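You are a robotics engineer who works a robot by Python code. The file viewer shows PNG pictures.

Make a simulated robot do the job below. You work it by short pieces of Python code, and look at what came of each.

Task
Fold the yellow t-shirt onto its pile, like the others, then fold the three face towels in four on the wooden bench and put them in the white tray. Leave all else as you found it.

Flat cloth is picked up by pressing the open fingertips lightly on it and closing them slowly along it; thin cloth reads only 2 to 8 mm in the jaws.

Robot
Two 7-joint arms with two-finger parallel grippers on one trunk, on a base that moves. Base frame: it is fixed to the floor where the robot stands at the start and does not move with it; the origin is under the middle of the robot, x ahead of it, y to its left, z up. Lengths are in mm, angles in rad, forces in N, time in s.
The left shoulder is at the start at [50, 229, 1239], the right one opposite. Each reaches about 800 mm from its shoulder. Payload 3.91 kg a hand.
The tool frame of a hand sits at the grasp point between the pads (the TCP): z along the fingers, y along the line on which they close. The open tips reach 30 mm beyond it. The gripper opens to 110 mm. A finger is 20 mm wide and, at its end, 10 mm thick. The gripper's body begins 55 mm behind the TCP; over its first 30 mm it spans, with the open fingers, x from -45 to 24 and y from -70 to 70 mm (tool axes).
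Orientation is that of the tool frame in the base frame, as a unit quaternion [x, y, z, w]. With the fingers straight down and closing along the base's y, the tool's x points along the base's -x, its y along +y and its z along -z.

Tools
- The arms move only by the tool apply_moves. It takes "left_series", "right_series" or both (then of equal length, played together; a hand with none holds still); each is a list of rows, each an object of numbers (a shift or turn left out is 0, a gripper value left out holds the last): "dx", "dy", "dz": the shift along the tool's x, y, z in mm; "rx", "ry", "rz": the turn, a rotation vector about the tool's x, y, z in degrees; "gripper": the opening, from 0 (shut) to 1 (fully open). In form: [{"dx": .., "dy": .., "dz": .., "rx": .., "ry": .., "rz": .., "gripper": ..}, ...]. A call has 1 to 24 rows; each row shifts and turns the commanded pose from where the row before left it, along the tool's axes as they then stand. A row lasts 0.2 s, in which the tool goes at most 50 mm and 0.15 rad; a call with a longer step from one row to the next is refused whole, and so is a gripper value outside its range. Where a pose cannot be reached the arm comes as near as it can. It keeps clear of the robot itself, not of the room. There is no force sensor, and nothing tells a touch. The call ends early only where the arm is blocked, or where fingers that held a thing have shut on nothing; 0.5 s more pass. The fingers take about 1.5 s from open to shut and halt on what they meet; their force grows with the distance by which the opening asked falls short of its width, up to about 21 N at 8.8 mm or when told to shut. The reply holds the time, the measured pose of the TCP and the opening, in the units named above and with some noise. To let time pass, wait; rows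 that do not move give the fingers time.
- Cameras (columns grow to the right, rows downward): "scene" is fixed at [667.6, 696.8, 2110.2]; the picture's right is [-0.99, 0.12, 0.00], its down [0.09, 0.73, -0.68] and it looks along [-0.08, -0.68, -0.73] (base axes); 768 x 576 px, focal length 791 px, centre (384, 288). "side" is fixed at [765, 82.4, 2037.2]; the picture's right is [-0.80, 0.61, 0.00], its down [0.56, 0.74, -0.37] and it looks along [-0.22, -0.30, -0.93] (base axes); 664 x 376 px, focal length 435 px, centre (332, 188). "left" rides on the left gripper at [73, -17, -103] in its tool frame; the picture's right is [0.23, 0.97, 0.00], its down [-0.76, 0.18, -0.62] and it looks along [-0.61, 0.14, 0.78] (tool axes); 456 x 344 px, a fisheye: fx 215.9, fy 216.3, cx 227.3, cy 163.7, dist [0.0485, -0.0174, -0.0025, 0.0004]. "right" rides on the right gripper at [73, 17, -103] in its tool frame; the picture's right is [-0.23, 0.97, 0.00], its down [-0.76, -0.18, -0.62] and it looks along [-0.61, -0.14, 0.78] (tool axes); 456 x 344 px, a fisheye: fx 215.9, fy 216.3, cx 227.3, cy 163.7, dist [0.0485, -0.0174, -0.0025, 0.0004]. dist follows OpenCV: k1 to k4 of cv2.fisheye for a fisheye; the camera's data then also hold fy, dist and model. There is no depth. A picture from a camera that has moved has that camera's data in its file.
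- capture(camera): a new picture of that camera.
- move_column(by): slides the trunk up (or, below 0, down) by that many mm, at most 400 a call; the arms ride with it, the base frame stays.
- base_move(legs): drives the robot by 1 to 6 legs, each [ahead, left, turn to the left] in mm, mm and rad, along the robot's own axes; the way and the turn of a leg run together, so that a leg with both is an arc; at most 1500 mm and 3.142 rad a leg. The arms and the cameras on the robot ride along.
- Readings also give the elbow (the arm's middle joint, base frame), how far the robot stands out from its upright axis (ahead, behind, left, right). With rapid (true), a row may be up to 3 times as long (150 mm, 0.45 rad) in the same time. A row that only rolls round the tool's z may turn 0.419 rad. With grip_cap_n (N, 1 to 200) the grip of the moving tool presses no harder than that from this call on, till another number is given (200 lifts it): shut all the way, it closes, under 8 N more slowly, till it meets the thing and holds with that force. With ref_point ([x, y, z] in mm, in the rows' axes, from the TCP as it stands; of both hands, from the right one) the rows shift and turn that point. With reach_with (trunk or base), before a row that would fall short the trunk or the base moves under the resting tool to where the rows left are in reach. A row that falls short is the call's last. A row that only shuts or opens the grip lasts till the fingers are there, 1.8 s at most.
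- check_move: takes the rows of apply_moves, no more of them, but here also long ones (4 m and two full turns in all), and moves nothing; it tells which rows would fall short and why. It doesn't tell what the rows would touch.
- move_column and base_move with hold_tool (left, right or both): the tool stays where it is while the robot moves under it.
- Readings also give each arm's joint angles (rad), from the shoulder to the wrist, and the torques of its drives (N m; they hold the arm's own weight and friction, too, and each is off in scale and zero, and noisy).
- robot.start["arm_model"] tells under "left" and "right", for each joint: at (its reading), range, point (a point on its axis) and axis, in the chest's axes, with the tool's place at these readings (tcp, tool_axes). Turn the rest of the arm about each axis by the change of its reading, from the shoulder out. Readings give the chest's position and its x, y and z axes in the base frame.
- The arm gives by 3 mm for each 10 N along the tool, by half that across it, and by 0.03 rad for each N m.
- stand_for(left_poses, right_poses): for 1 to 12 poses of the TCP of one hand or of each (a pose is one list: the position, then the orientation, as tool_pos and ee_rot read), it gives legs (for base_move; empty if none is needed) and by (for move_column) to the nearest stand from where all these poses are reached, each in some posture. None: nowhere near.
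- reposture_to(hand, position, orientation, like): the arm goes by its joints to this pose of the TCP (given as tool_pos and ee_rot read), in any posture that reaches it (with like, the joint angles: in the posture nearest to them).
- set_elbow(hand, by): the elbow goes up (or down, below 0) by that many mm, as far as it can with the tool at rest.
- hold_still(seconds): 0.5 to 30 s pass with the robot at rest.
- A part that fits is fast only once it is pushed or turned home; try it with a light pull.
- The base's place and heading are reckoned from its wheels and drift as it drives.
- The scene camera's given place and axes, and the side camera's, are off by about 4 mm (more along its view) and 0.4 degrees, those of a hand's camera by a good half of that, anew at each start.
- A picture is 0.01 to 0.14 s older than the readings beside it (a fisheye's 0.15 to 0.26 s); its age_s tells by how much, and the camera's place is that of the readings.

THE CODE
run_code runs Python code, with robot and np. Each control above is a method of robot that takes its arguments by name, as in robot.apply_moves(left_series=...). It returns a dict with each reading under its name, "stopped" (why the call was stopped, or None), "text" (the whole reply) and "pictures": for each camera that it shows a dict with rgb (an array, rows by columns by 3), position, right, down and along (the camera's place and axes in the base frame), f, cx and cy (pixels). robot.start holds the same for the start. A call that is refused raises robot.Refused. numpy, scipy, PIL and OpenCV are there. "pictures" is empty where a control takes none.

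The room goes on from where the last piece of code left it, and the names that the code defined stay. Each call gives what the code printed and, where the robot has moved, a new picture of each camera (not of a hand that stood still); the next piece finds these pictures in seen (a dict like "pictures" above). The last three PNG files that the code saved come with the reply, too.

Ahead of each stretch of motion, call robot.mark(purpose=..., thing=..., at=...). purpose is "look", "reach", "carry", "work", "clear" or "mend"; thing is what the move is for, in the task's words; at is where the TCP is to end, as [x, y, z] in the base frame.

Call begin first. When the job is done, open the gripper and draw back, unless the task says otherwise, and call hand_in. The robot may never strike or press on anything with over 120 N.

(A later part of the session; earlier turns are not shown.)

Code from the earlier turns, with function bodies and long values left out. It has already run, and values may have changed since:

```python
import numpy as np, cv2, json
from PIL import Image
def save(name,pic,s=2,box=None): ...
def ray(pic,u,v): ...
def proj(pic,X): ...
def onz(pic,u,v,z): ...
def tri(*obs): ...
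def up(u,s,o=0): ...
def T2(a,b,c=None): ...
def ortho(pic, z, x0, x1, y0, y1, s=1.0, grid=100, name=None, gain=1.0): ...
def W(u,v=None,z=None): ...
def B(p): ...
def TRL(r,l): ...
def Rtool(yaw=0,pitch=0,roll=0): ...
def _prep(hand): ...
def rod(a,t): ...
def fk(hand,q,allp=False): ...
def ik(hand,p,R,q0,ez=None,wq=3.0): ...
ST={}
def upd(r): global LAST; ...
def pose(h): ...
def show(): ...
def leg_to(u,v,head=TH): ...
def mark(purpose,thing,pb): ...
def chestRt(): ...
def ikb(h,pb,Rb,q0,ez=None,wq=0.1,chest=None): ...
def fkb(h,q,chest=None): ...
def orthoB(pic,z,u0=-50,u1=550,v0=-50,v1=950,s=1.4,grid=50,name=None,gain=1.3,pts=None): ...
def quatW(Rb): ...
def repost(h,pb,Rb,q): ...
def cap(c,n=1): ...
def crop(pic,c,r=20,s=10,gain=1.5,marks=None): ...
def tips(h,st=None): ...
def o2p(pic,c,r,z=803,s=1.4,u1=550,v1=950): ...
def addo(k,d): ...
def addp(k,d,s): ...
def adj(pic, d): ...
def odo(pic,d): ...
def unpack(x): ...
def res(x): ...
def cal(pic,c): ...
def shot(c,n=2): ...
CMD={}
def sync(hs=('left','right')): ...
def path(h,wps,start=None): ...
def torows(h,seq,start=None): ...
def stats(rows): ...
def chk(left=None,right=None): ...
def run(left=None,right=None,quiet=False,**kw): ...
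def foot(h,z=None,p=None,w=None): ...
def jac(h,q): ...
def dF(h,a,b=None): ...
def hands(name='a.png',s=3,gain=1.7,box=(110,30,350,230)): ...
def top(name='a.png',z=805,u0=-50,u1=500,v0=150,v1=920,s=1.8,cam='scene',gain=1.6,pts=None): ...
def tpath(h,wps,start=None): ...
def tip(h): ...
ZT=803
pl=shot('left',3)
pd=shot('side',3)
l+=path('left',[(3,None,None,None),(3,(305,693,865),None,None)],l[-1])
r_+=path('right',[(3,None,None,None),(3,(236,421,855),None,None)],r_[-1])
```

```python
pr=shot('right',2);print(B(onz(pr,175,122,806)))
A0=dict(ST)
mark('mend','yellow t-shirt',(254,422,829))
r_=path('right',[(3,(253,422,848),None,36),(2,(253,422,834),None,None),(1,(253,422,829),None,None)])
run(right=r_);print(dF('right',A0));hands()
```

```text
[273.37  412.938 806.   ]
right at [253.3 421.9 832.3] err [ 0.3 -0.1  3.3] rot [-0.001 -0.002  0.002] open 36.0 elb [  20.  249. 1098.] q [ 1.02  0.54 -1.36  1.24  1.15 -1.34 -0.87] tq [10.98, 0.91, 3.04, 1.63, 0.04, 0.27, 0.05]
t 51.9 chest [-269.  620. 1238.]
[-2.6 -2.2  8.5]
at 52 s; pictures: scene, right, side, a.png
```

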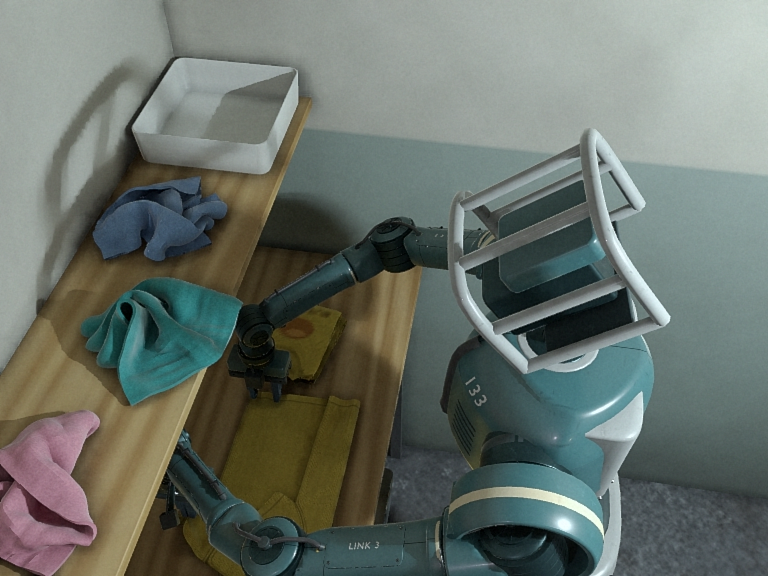

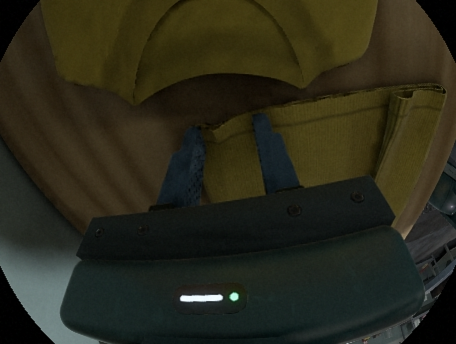

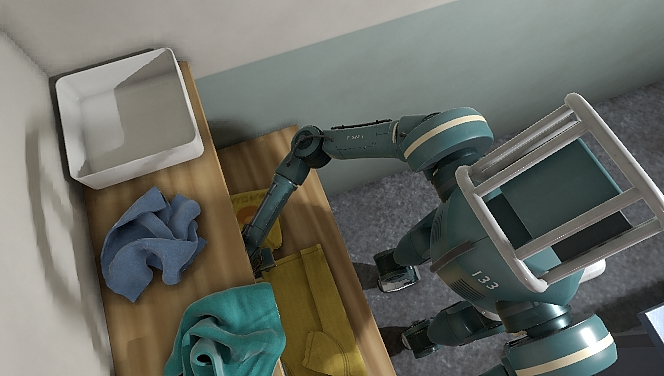

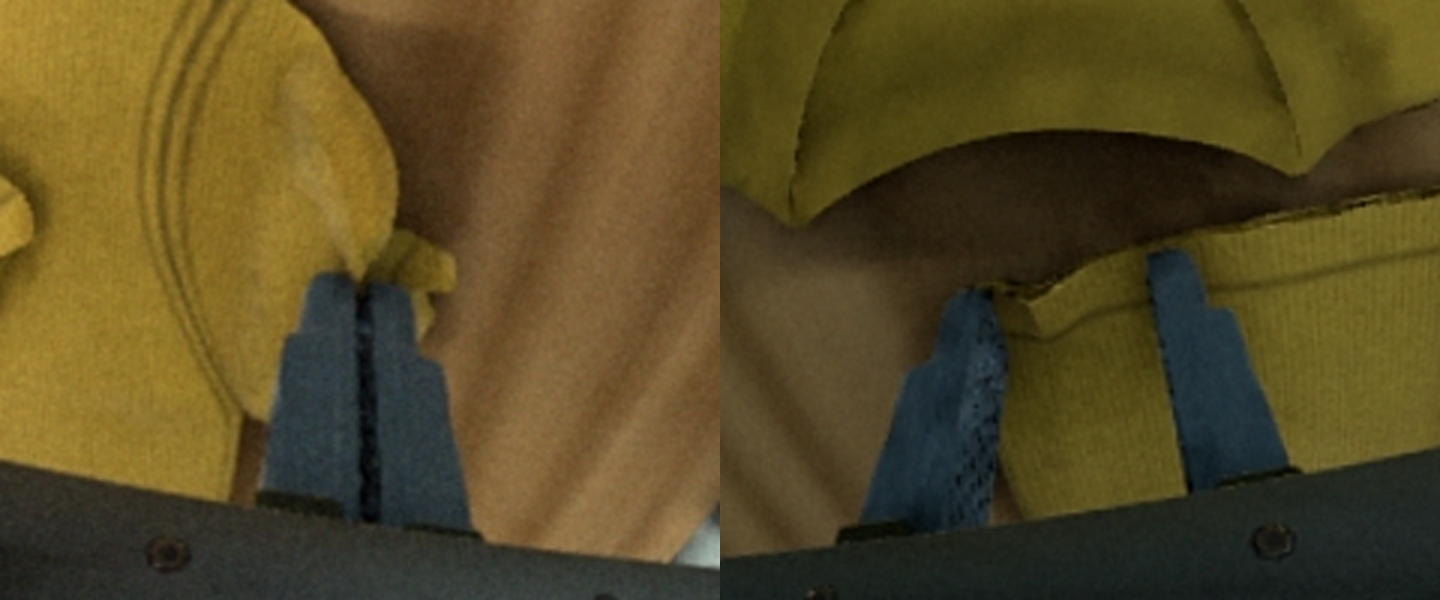

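```python
def pinch(h,shift=(0,0,0),step=4.5,rep=2,start=None,end=0):
    p,R,g=start or CMD[h];n=int(max(1,np.floor((g-end)/step)));out=[];shift=np.array(shift,float)
    for i in range(n):
        for j in range(rep):
            s=(i*rep+j+1)/(n*rep);out.append([p+shift*s+[0,0,0.01*((i*rep+j)%2)],R,g-(g-end)*(i+1)/n])
    out+=[[p+shift,R,end]]*3
    return out
mark('work','yellow t-shirt',(238,422,829))
run(right=pinch('right',(-15,0,0)));hands()
```

```text
right at [241.1 422.5 832.6] err [3.1 0.5 3.6] rot [ 0.004 -0.005  0.005] open 4.8 elb [  13.  239. 1096.] q [ 1.    0.57 -1.36  1.32  1.14 -1.34 -0.83] tq [9.31, 1.76, 2.39, 1.91, 0.36, -0.24, 0.05]
t 61.6 chest [-268.  620. 1238.]
at 62 s; pictures: scene, right, side, a.png
```

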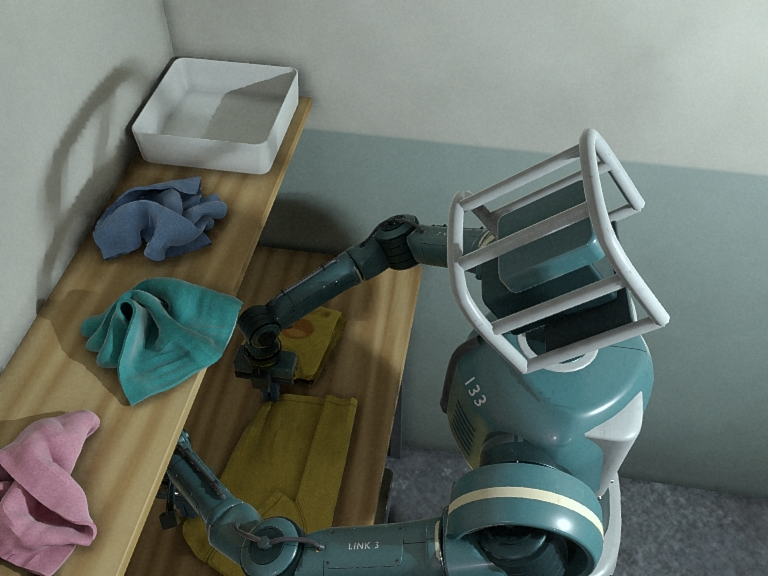

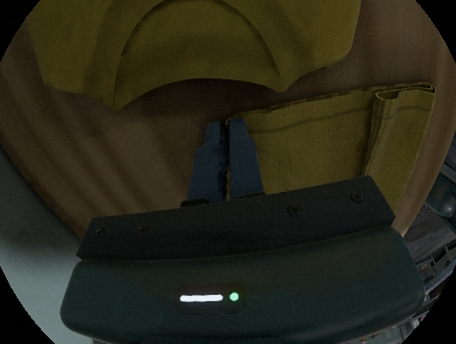

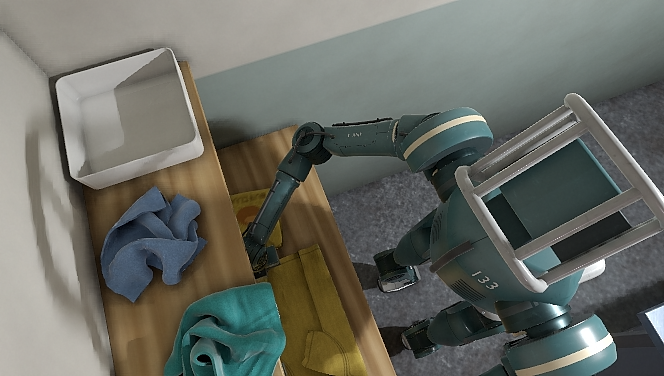

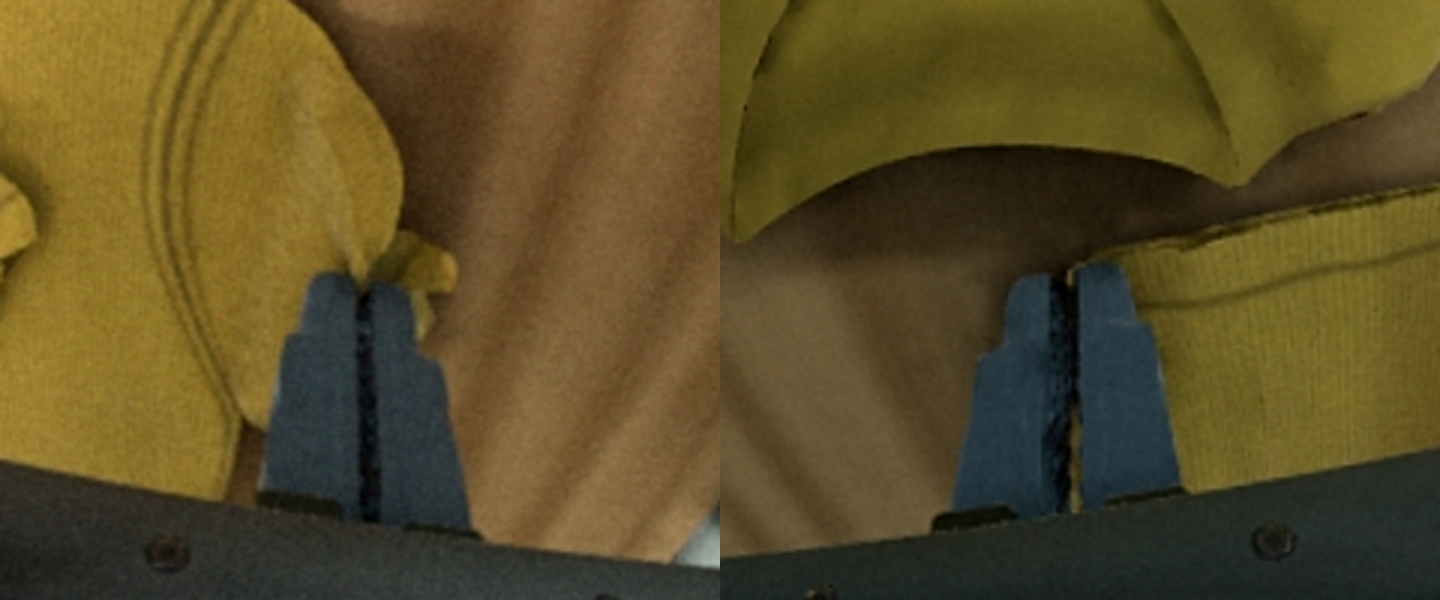

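```python
l=tpath('left',[(3,(268,693,ZT+74),Rtool(-90,6),None),(3,(200,693,ZT+86),Rtool(-90,18),None),(3,(150,692,ZT+56),Rtool(-90,32),None),(2,(133,692,ZT+24),Rtool(-90,40),None)])
r_=tpath('right',[(3,(237,422,ZT+18),Rtool(90,6),None),(3,(225,422,ZT+27),Rtool(90,20),None),(3,(214,422,ZT+23),Rtool(90,36),None),(2,(210,422,ZT+17),Rtool(90,45),None)])
chk(l,r_)
mark('work','yellow t-shirt',l[-1][0])
run(l,r_);hands()
top('b.png');
```

```text
left 11 (np.float64(27.3), np.float64(0.081))
right 11 (np.float64(9.0), np.float64(0.093))
every row is in reach
left at [114.  691.1 850.4] err [ 0.3 -0.9  0.4] rot [-0.002  0.004  0.006] open 1.9 elb [  18.  977. 1083.] q [ 1.01  0.49 -1.89  2.02  0.16 -1.47  0.28] tq [9.85, -0.2, 5.03, 3.23, -0.52, -0.09, -0.01]
right at [189.6 421.9 840.9] err [ 0.9 -0.1 -0.3] rot [ 0.003 -0.     0.004] open 4.3 elb [ -75.  169. 1074.] q [ 0.7   0.86 -1.45  1.93  0.01 -1.06 -0.08] tq [8.49, 4.29, 4.42, 3.52, -0.67, 0.12, 0.07]
t 64.3 chest [-268.  619. 1238.]
at 65 s; pictures: scene, right, left, side, a.png, b.png
```

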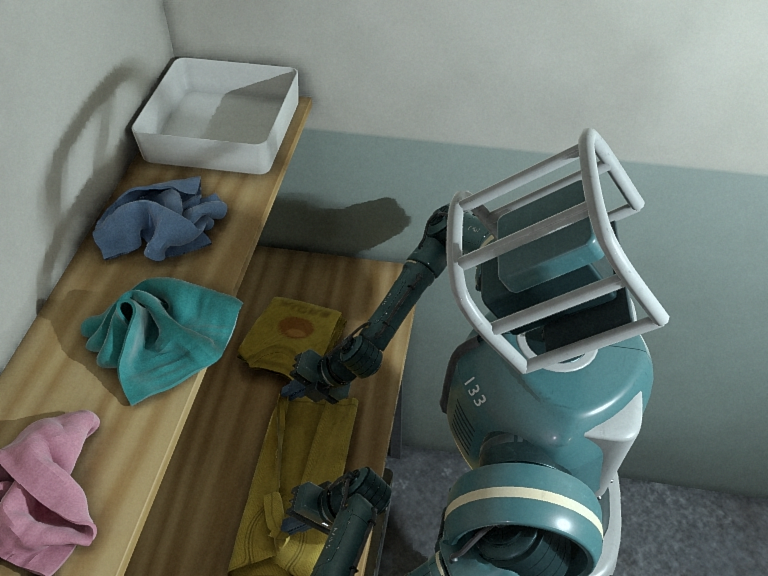

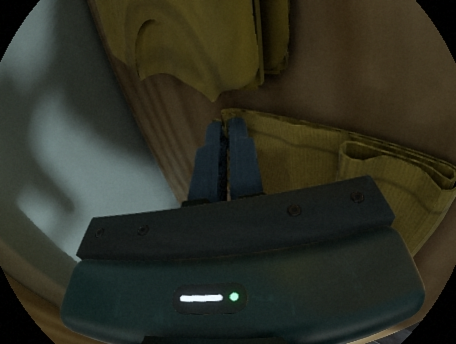

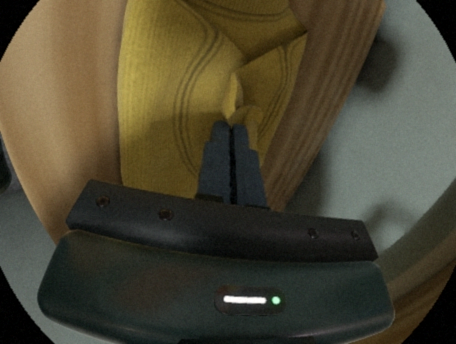

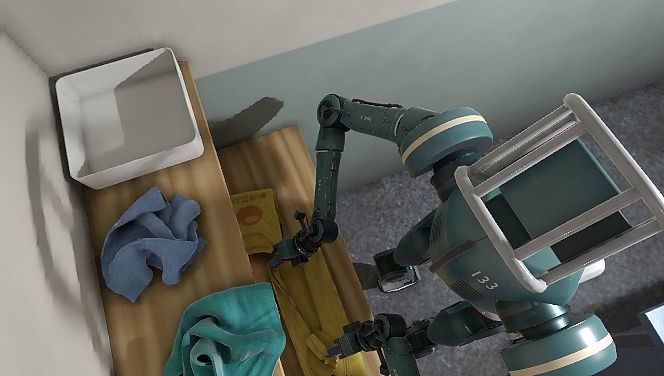

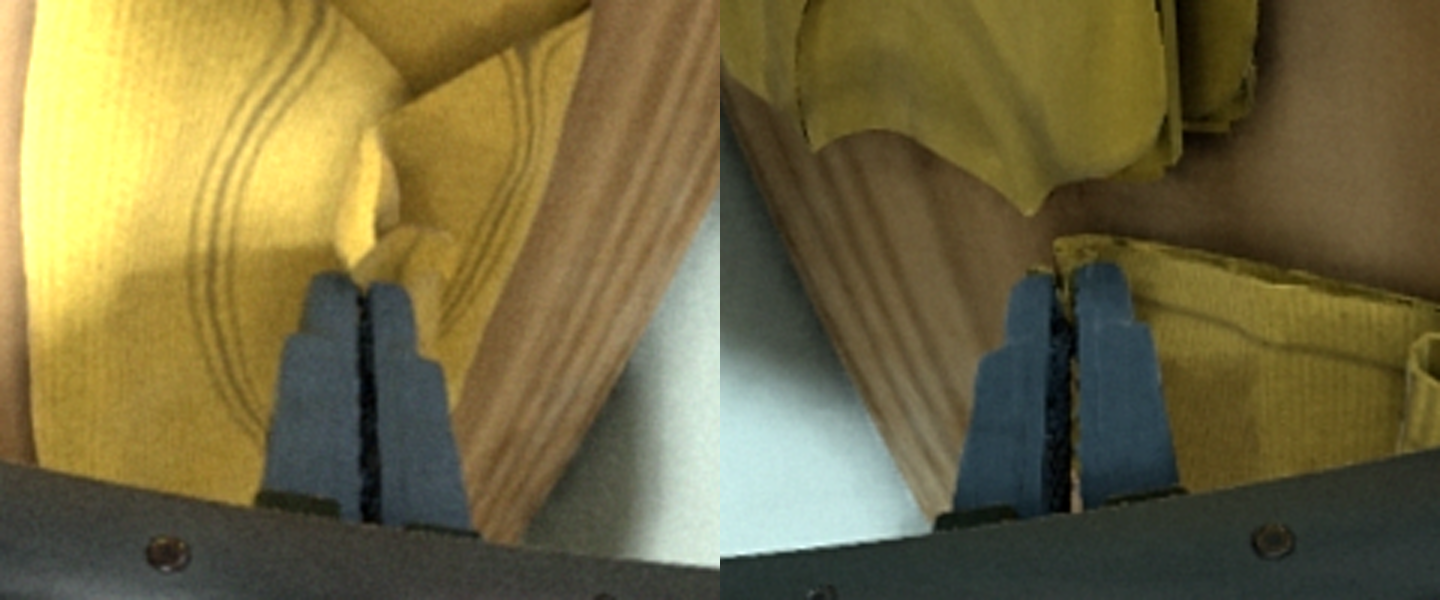

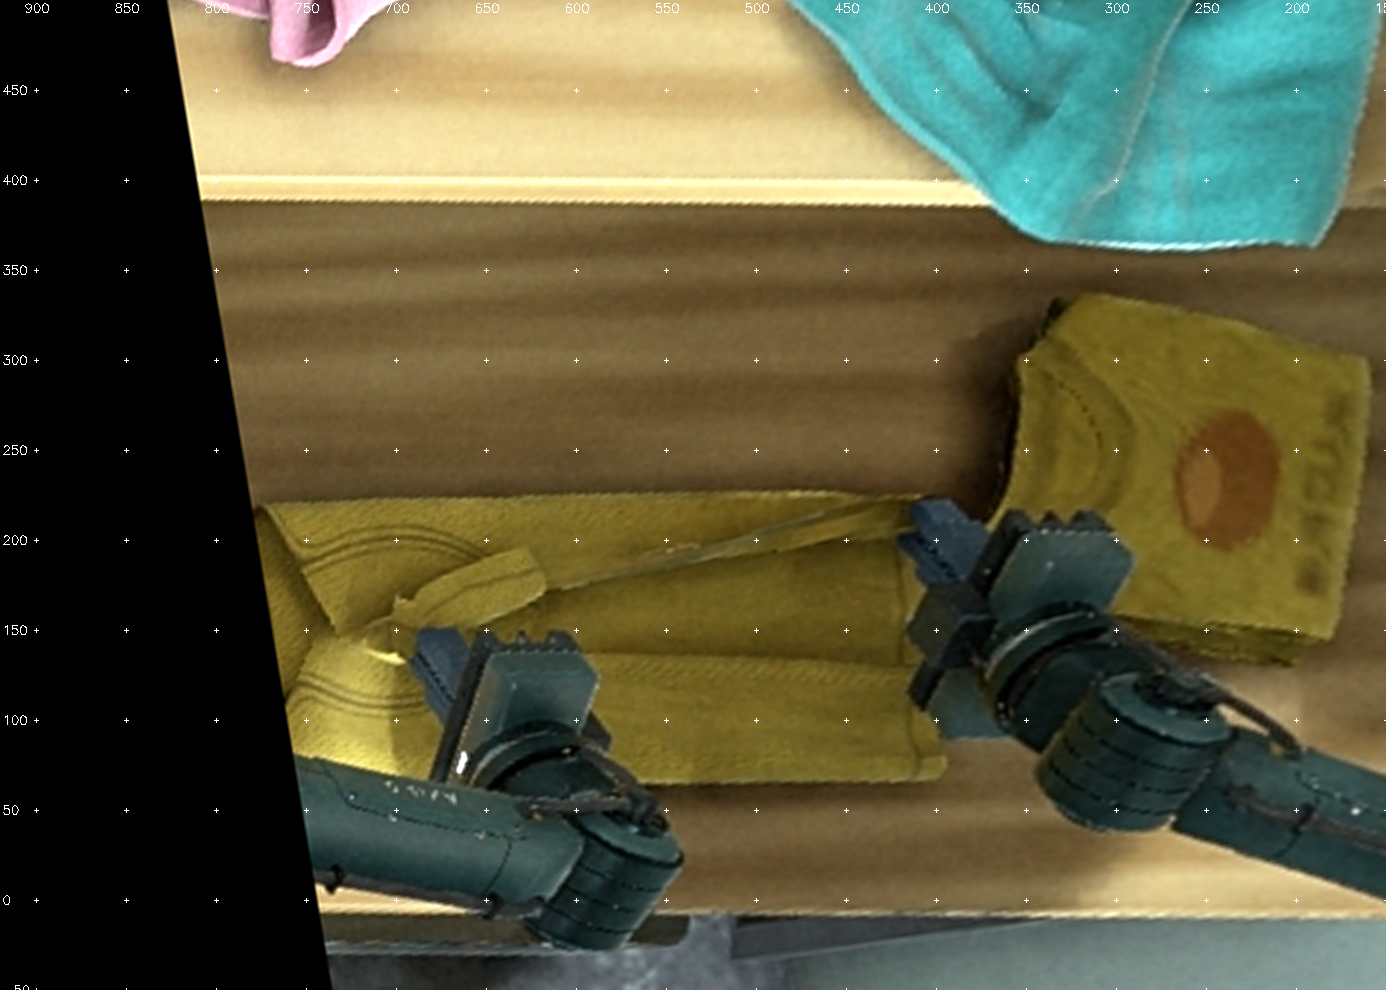

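```python
l=tpath('left',[(2,(132,692,ZT+30),Rtool(-90,32),25),(5,(170,680,ZT+40),Rtool(-90,0),62),(2,(172,676,ZT+24),None,None),(9,(45,684,ZT+18),None,None),(3,(35,700,ZT+60),None,None)])
r_=tpath('right',[(2,(207,422,ZT+21),Rtool(90,42),22),(5,(196,422,ZT+17),Rtool(90,8),40),(2,(180,422,ZT+12),Rtool(90,0),None),(4,(140,422,ZT+14),None,None),(3,(135,418,ZT+60),None,None)])
chk(l,r_+[r_[-1]]*(len(l)-len(r_)))
mark('clear','yellow t-shirt',l[-1][0])
run(l,r_)
top('a.png');
a=orthoB(shot('left'),810,0,300,560,850,2.4,gain=1.6)
b=orthoB(shot('right'),808,0,300,330,620,2.4,gain=2)
Image.fromarray(np.hstack([a,b])).save('b.png')
```

```text
left 21 (np.float64(20.0), np.float64(0.112))
right 21 (np.float64(21.4), np.float64(0.119))
every row is in reach
left at [ 34.9 700.2 893.2] err [-0.1  0.2  0.2] rot [ 0.002 -0.004  0.002] open 61.9 elb [  27.  999. 1120.] q [ 1.13  0.56 -1.69  2.13  1.06 -1.48  0.04] tq [9.99, 0.32, 5.18, 2.62, 0.09, 0.1, -0.01]
right at [135.6 417.4 892.9] err [ 0.6 -0.6 -0.1] rot [-0.003 -0.     0.002] open 40.1 elb [ -31.  170. 1123.] q [ 1.    0.85 -1.38  1.9   1.14 -1.47 -0.53] tq [10.42, 2.92, 4.85, 2.54, 0.04, -0.04, 0.05]
t 69.3 chest [-268.  619. 1238.]
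at 69 s; pictures: scene, right, left, side, a.png, b.png
```

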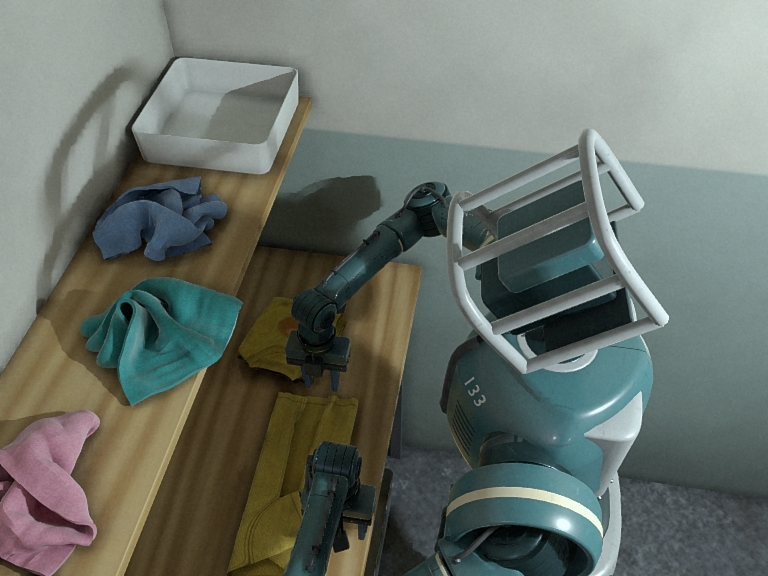

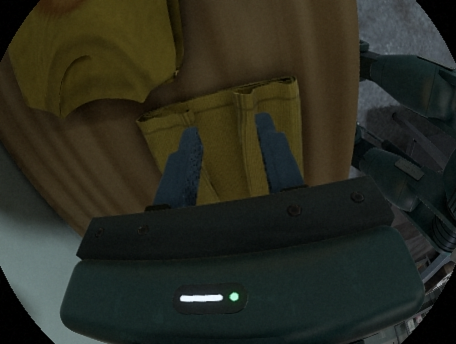

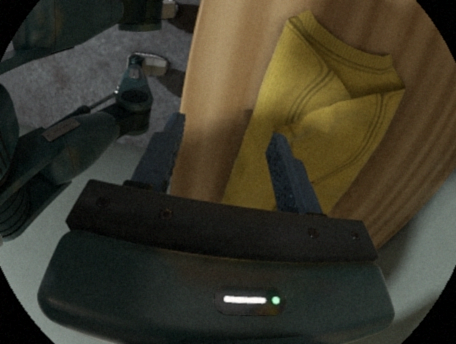

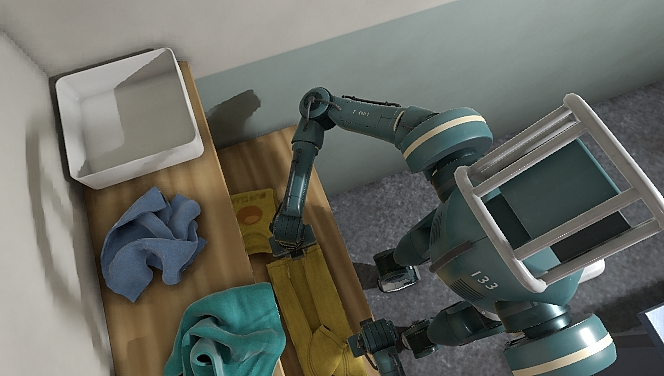

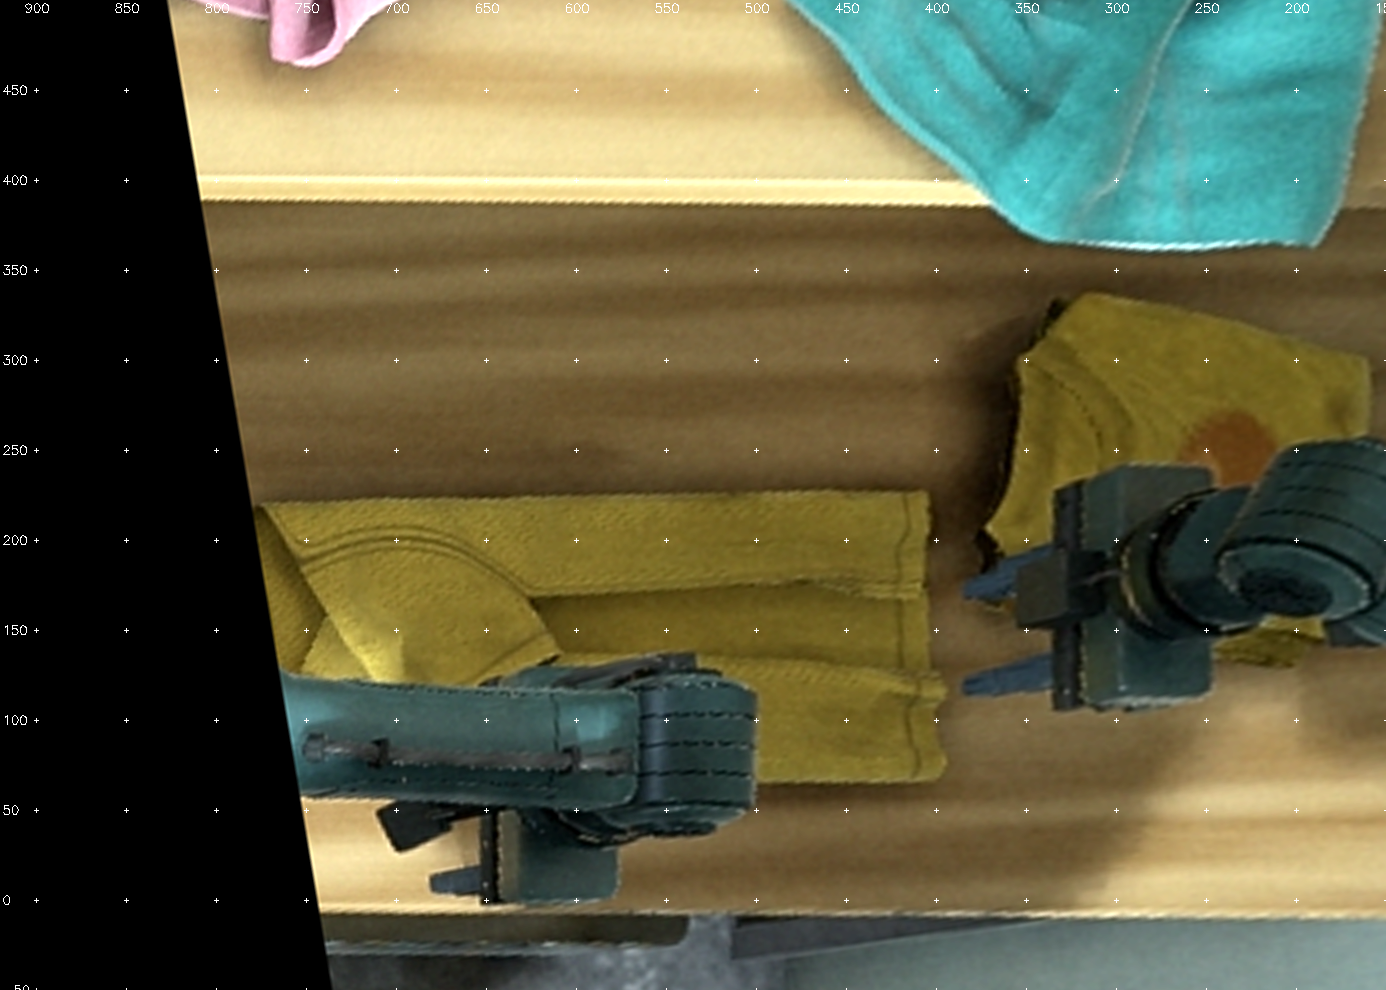

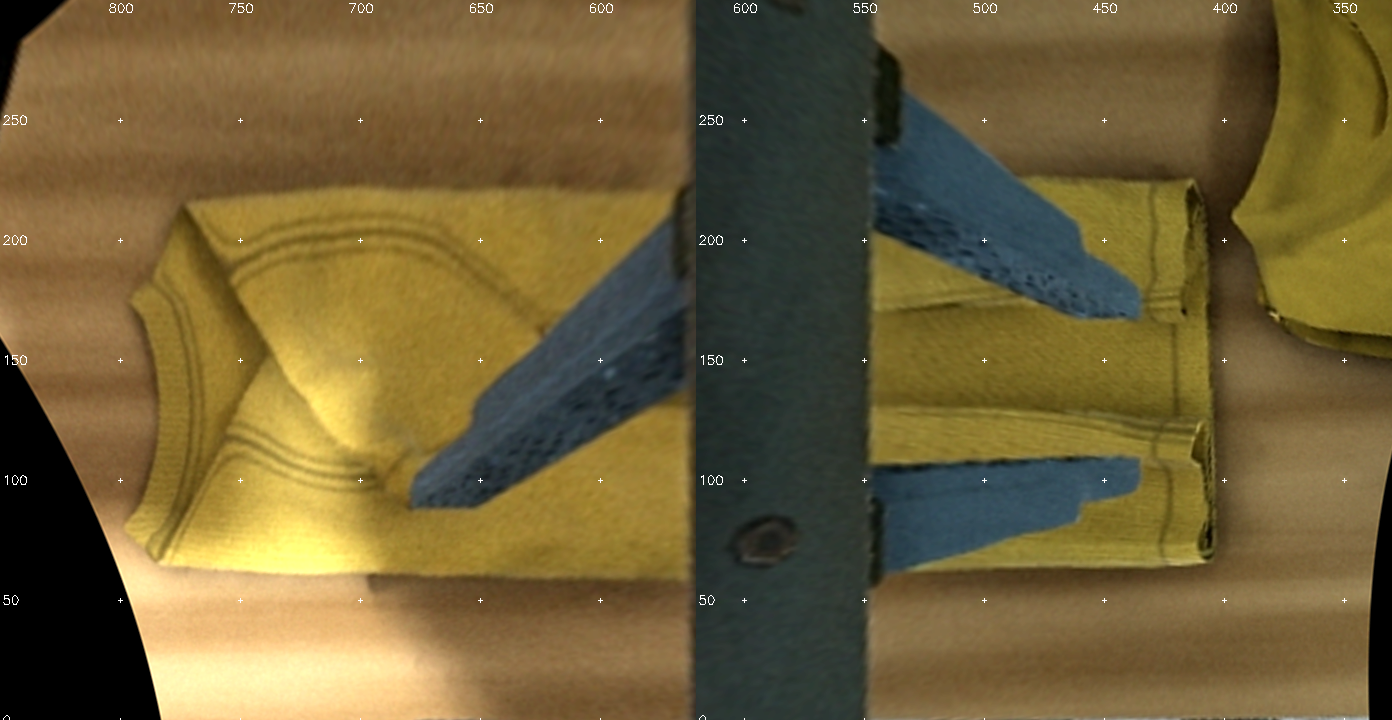

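```python
def sim(h,seq,ez=None,every=3):
    q=np.array(ST[h+'_joint angles']);out=[]
    for i,(p,R,g) in enumerate(seq):
        q,e,er=ikb(h,p,R,q,wq=1.0);out.append(q)
        if i%every==every-1 or i==len(seq)-1: print(h,i,q.round(2),round(e,1),'elb',fkb(h,q)[2][3].round(),'wr',fkb(h,q)[2][5].round())
    return out
l=tpath('left',[(9,(70,490,ZT+55),Rtool(-20,11),45),(4,(79,431,ZT+26),Rtool(0,14),38)])
r_=tpath('right',[(9,(205,431,ZT+55),Rtool(160,0),40),(4,(210,431,ZT+26),Rtool(180,0),38)])
chk(l,r_)
mark('reach','yellow t-shirt',r_[-1][0])
run(l,r_)
a=orthoB(shot('left'),808,20,260,350,530,3.5,gain=1.8,pts=foot('left'))
b=orthoB(shot('right'),808,20,260,350,530,3.5,gain=2.2,pts=foot('right'))
Image.fromarray(np.hstack([a,b])).save('b.png')
```

```text
left 13 (np.float64(28.6), np.float64(0.137))
right 13 (np.float64(12.2), np.float64(0.136))
every row is in reach
left at [ 72.1 430.6 858.1] err [ 0.4 -0.4 -0. ] rot [-0.001  0.001  0.002] open 37.0 elb [   1.  730. 1053.] q [ 0.86 -0.33 -1.54  1.22  0.61 -1.57  1.54] tq [9.9, -6.99, 4.41, 4.11, -0.13, -0.01, -0.02]
right at [211.1 431.  859.3] err [1.1 0.  0.3] rot [-0.006 -0.001 -0.002] open 37.0 elb [  17.  217. 1131.] q [ 1.14  0.66 -1.55  1.52  1.23 -1.32 -2.24] tq [12.55, 2.13, 5.01, 2.19, -0.02, -0.01, 0.09]
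t 72.4 chest [-268.  620. 1239.]
at 72 s; pictures: scene, right, left, side, b.png
```

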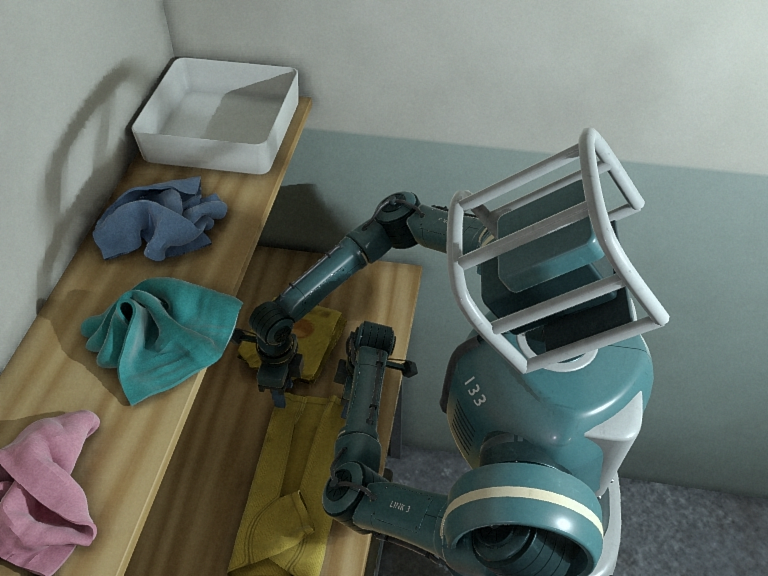

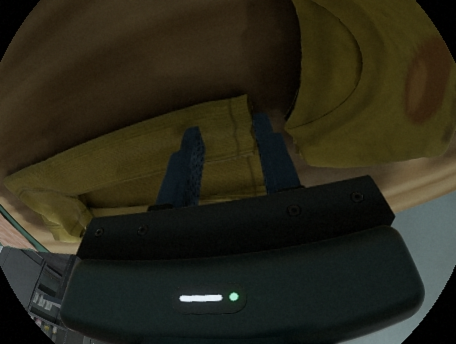

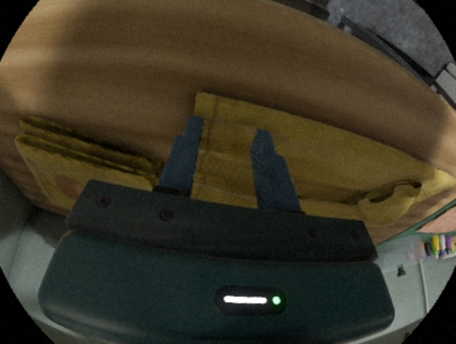

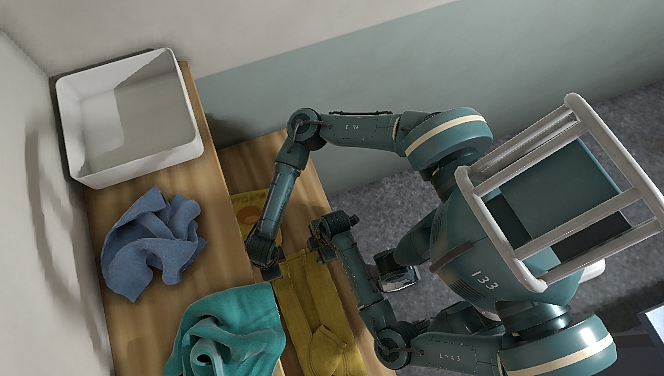

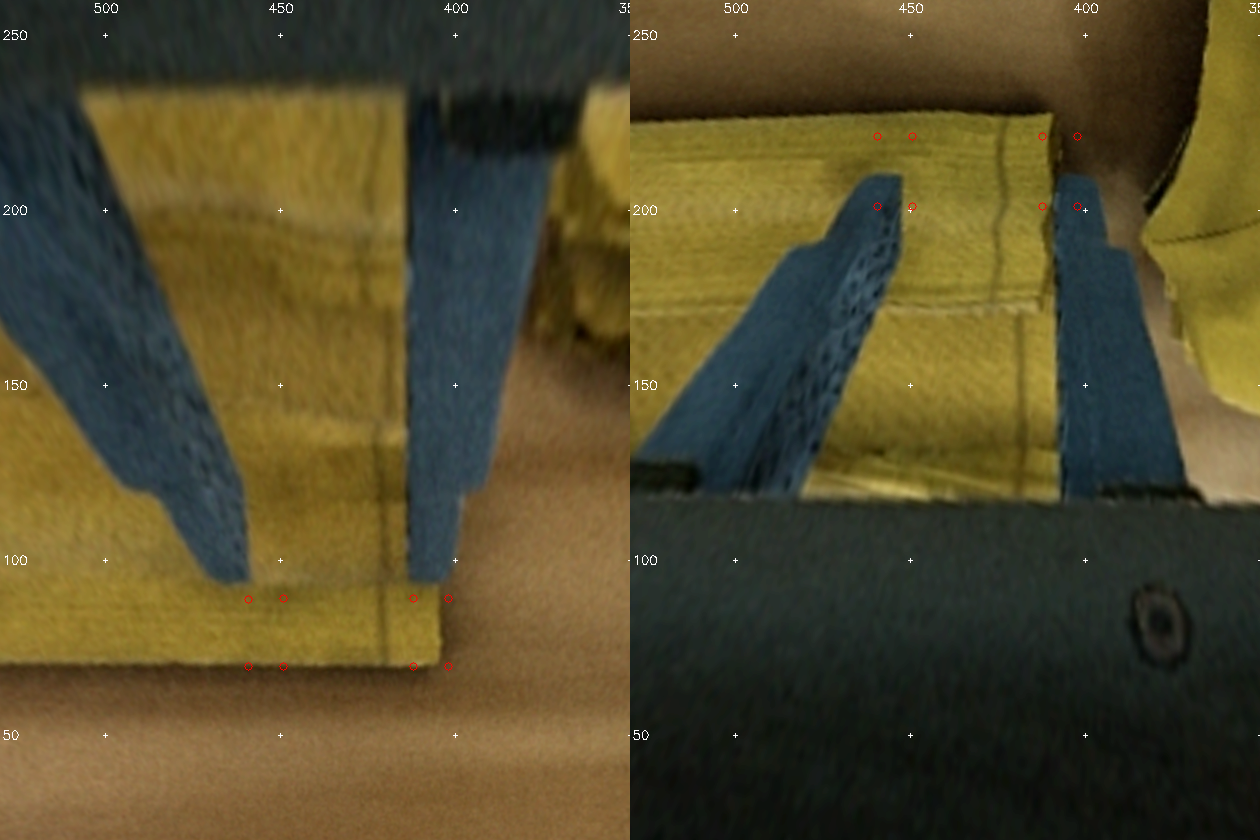

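```python
CMD['left'][2]=37;CMD['right'][2]=37
A0=dict(ST)
l=tpath('left',[(2,(86,430,ZT+10),None,None),(2,(86,430,ZT+0.5),None,None)])
r_=tpath('right',[(2,(211,434,ZT+8),None,None),(2,(211,434,ZT-2),None,None)])
mark('reach','yellow t-shirt',r_[-1][0])
run(l,r_);print(dF('left',A0),dF('right',A0));hands()
```

```text
left at [ 79.5 429.5 836.1] err [ 0.8 -0.5  3.5] rot [-0.004 -0.003 -0.   ] open 36.7 elb [  -5.  726. 1049.] q [ 0.84 -0.34 -1.56  1.14  0.59 -1.5   1.5 ] tq [6.76, -6.28, 2.76, 2.7, 0.53, 0.24, 0.03]
right at [211.7 433.6 834.1] err [ 0.7 -0.4  3.1] rot [-0.006 -0.001 -0.004] open 37.2 elb [  17.  227. 1119.] q [ 1.1   0.62 -1.56  1.45  1.21 -1.27 -2.26] tq [10.46, 1.1, 3.4, 1.37, -0.01, 0.23, 0.04]
t 73.6 chest [-269.  620. 1239.]
[0.9 2.8 9.3] [-2.3 -1.8  7.5]
at 74 s; pictures: scene, right, left, side, a.png
```

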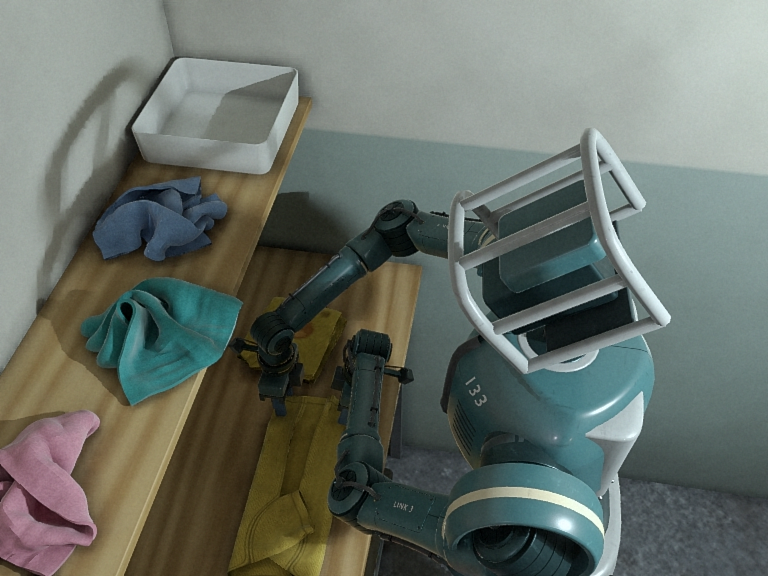

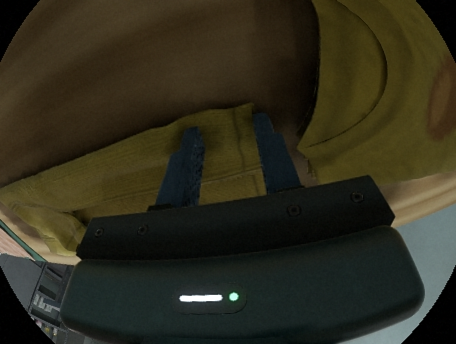

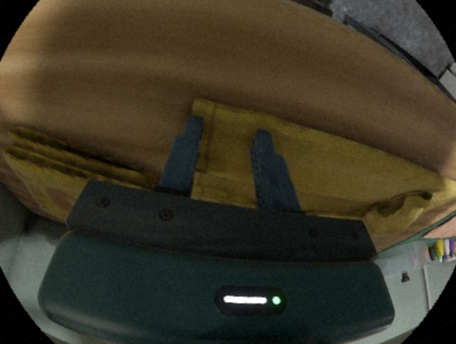

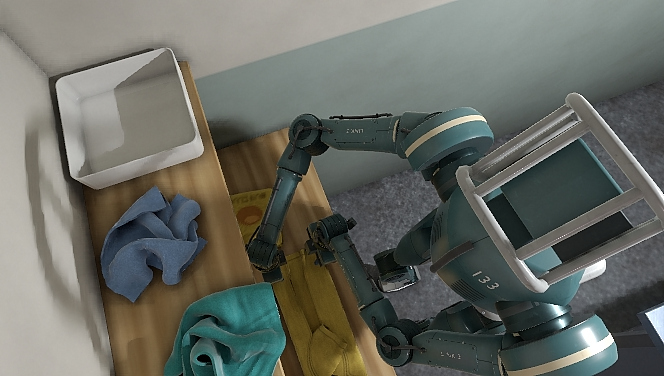

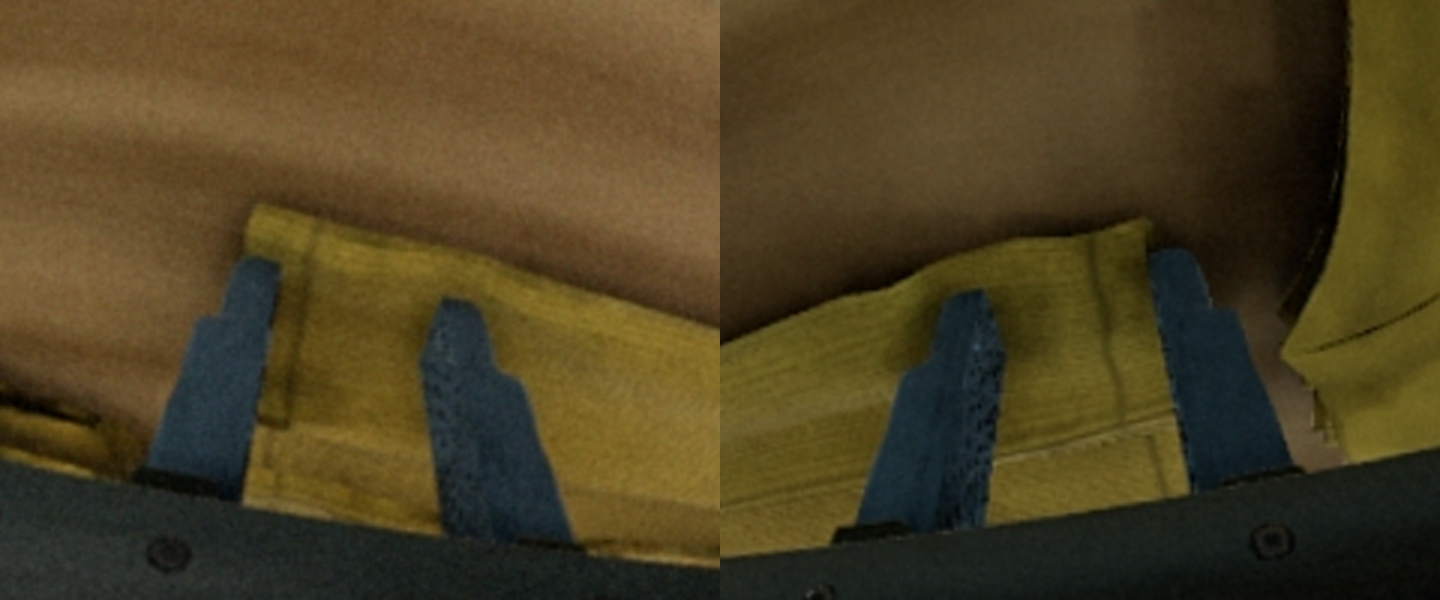

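```python
mark('work','yellow t-shirt',(211,430,875))
l=path('left',[(6,None,None,0),(2,None,None,None)]);r_=path('right',[(6,None,None,0),(2,None,None,None)])
l+=tpath('left',[(3,(84,428,ZT+42),None,None)],l[-1]);r_+=tpath('right',[(3,(211,432,ZT+40),None,None)],r_[-1])
run(l,r_);hands()
```

```text
left at [ 77.6 428.3 874.4] err [0.9 0.3 0.3] rot [-0.002 -0.001  0.002] open 7.2 elb [   4.  728. 1057.] q [ 0.88 -0.34 -1.5   1.23  0.61 -1.61  1.52] tq [9.83, -7.78, 4.6, 3.68, -0.12, 0.12, -0.02]
right at [211.5 431.5 873. ] err [ 0.5 -0.5  0. ] rot [ 0.     0.    -0.002] open 3.6 elb [  16.  214. 1135.] q [ 1.15  0.67 -1.52  1.54  1.24 -1.35 -2.24] tq [12.55, 1.37, 5.12, 1.58, 0.06, 0.07, 0.0]
t 82.1 chest [-268.  620. 1239.]
at 82 s; pictures: scene, right, left, side, a.png
```

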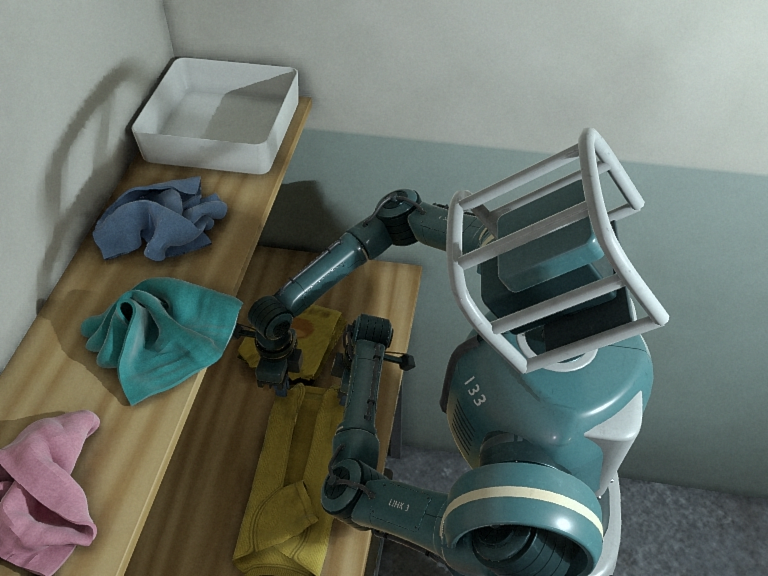

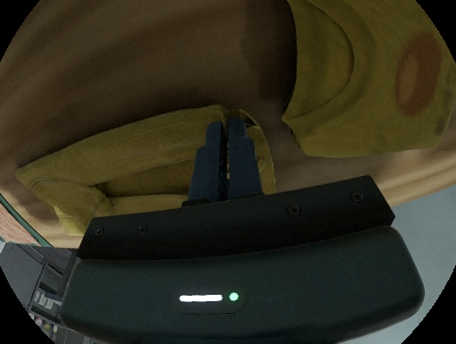

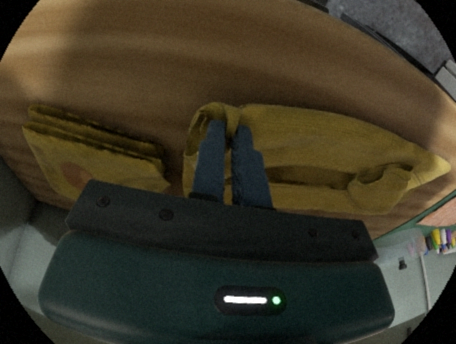

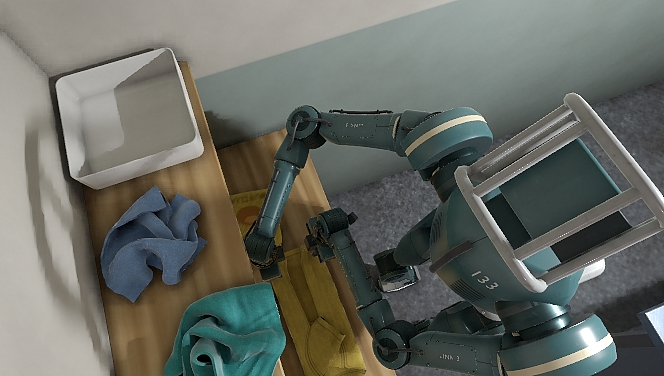

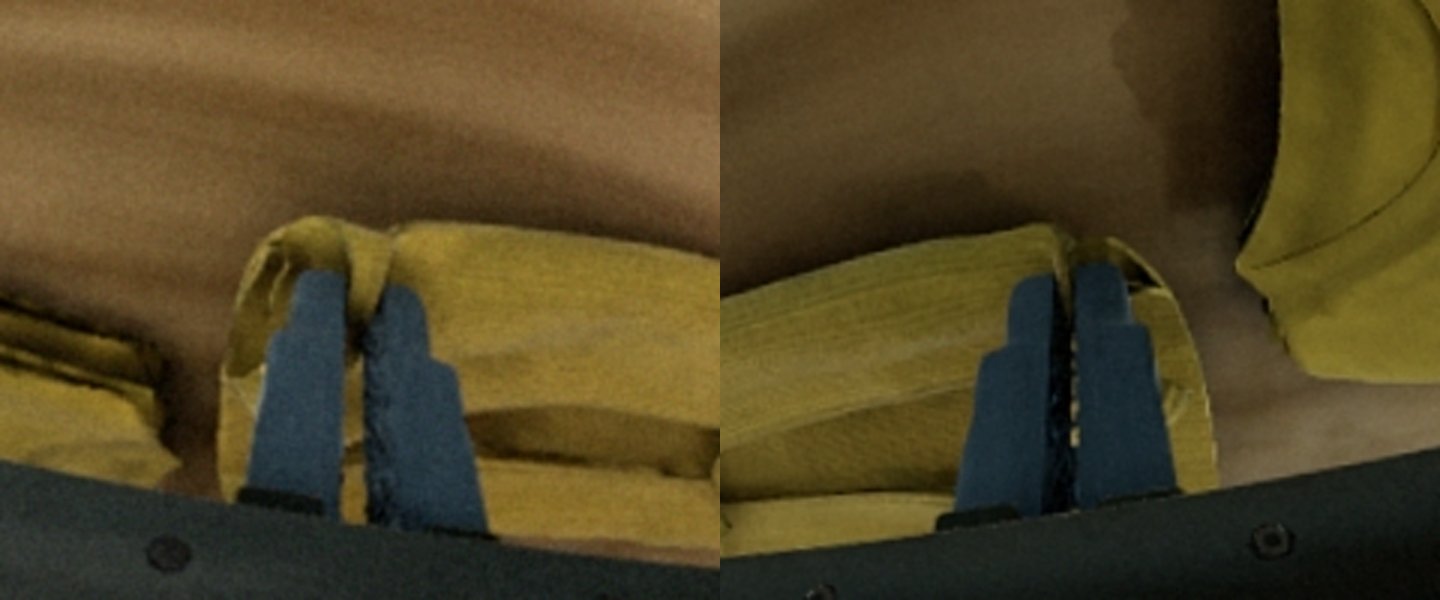

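```python
l=tpath('left',[(4,(82,432,ZT+115),Rtool(0,24),None),(4,(80,465,ZT+160),Rtool(0,31),None)])
r_=tpath('right',[(4,(211,434,ZT+115),Rtool(180,13),None),(4,(210,465,ZT+160),Rtool(180,20),None)])
chk(l,r_)
mark('work','yellow t-shirt',r_[-1][0])
run(l,r_);hands('b.png',2,1.7,(0,0,456,260))
top('a.png',z=807);
```

```text
left 8 (np.float64(20.8), np.float64(0.044))
right 8 (np.float64(21.8), np.float64(0.057))
every row is in reach
left at [ 65.1 464.5 988.4] err [ 0.6 -0.5 -0.3] rot [ 0.002 -0.001  0.002] open 7.2 elb [  44.  751. 1104.] q [ 1.1  -0.26 -1.55  1.69  0.58 -1.9   1.75] tq [9.8, -5.29, 5.45, 2.45, -0.34, -0.02, 0.09]
right at [199.8 464.5 990.4] err [ 0.  -0.5 -0.8] rot [-0.003 -0.001 -0.001] open 3.6 elb [  12.  190. 1178.] q [ 1.31  0.77 -1.49  1.99  1.03 -1.44 -1.9 ] tq [12.17, 1.44, 5.71, 1.43, -0.25, 0.14, -0.01]
t 84.3 chest [-267.  619. 1238.]
at 85 s; pictures: scene, right, left, side, b.png, a.png
```

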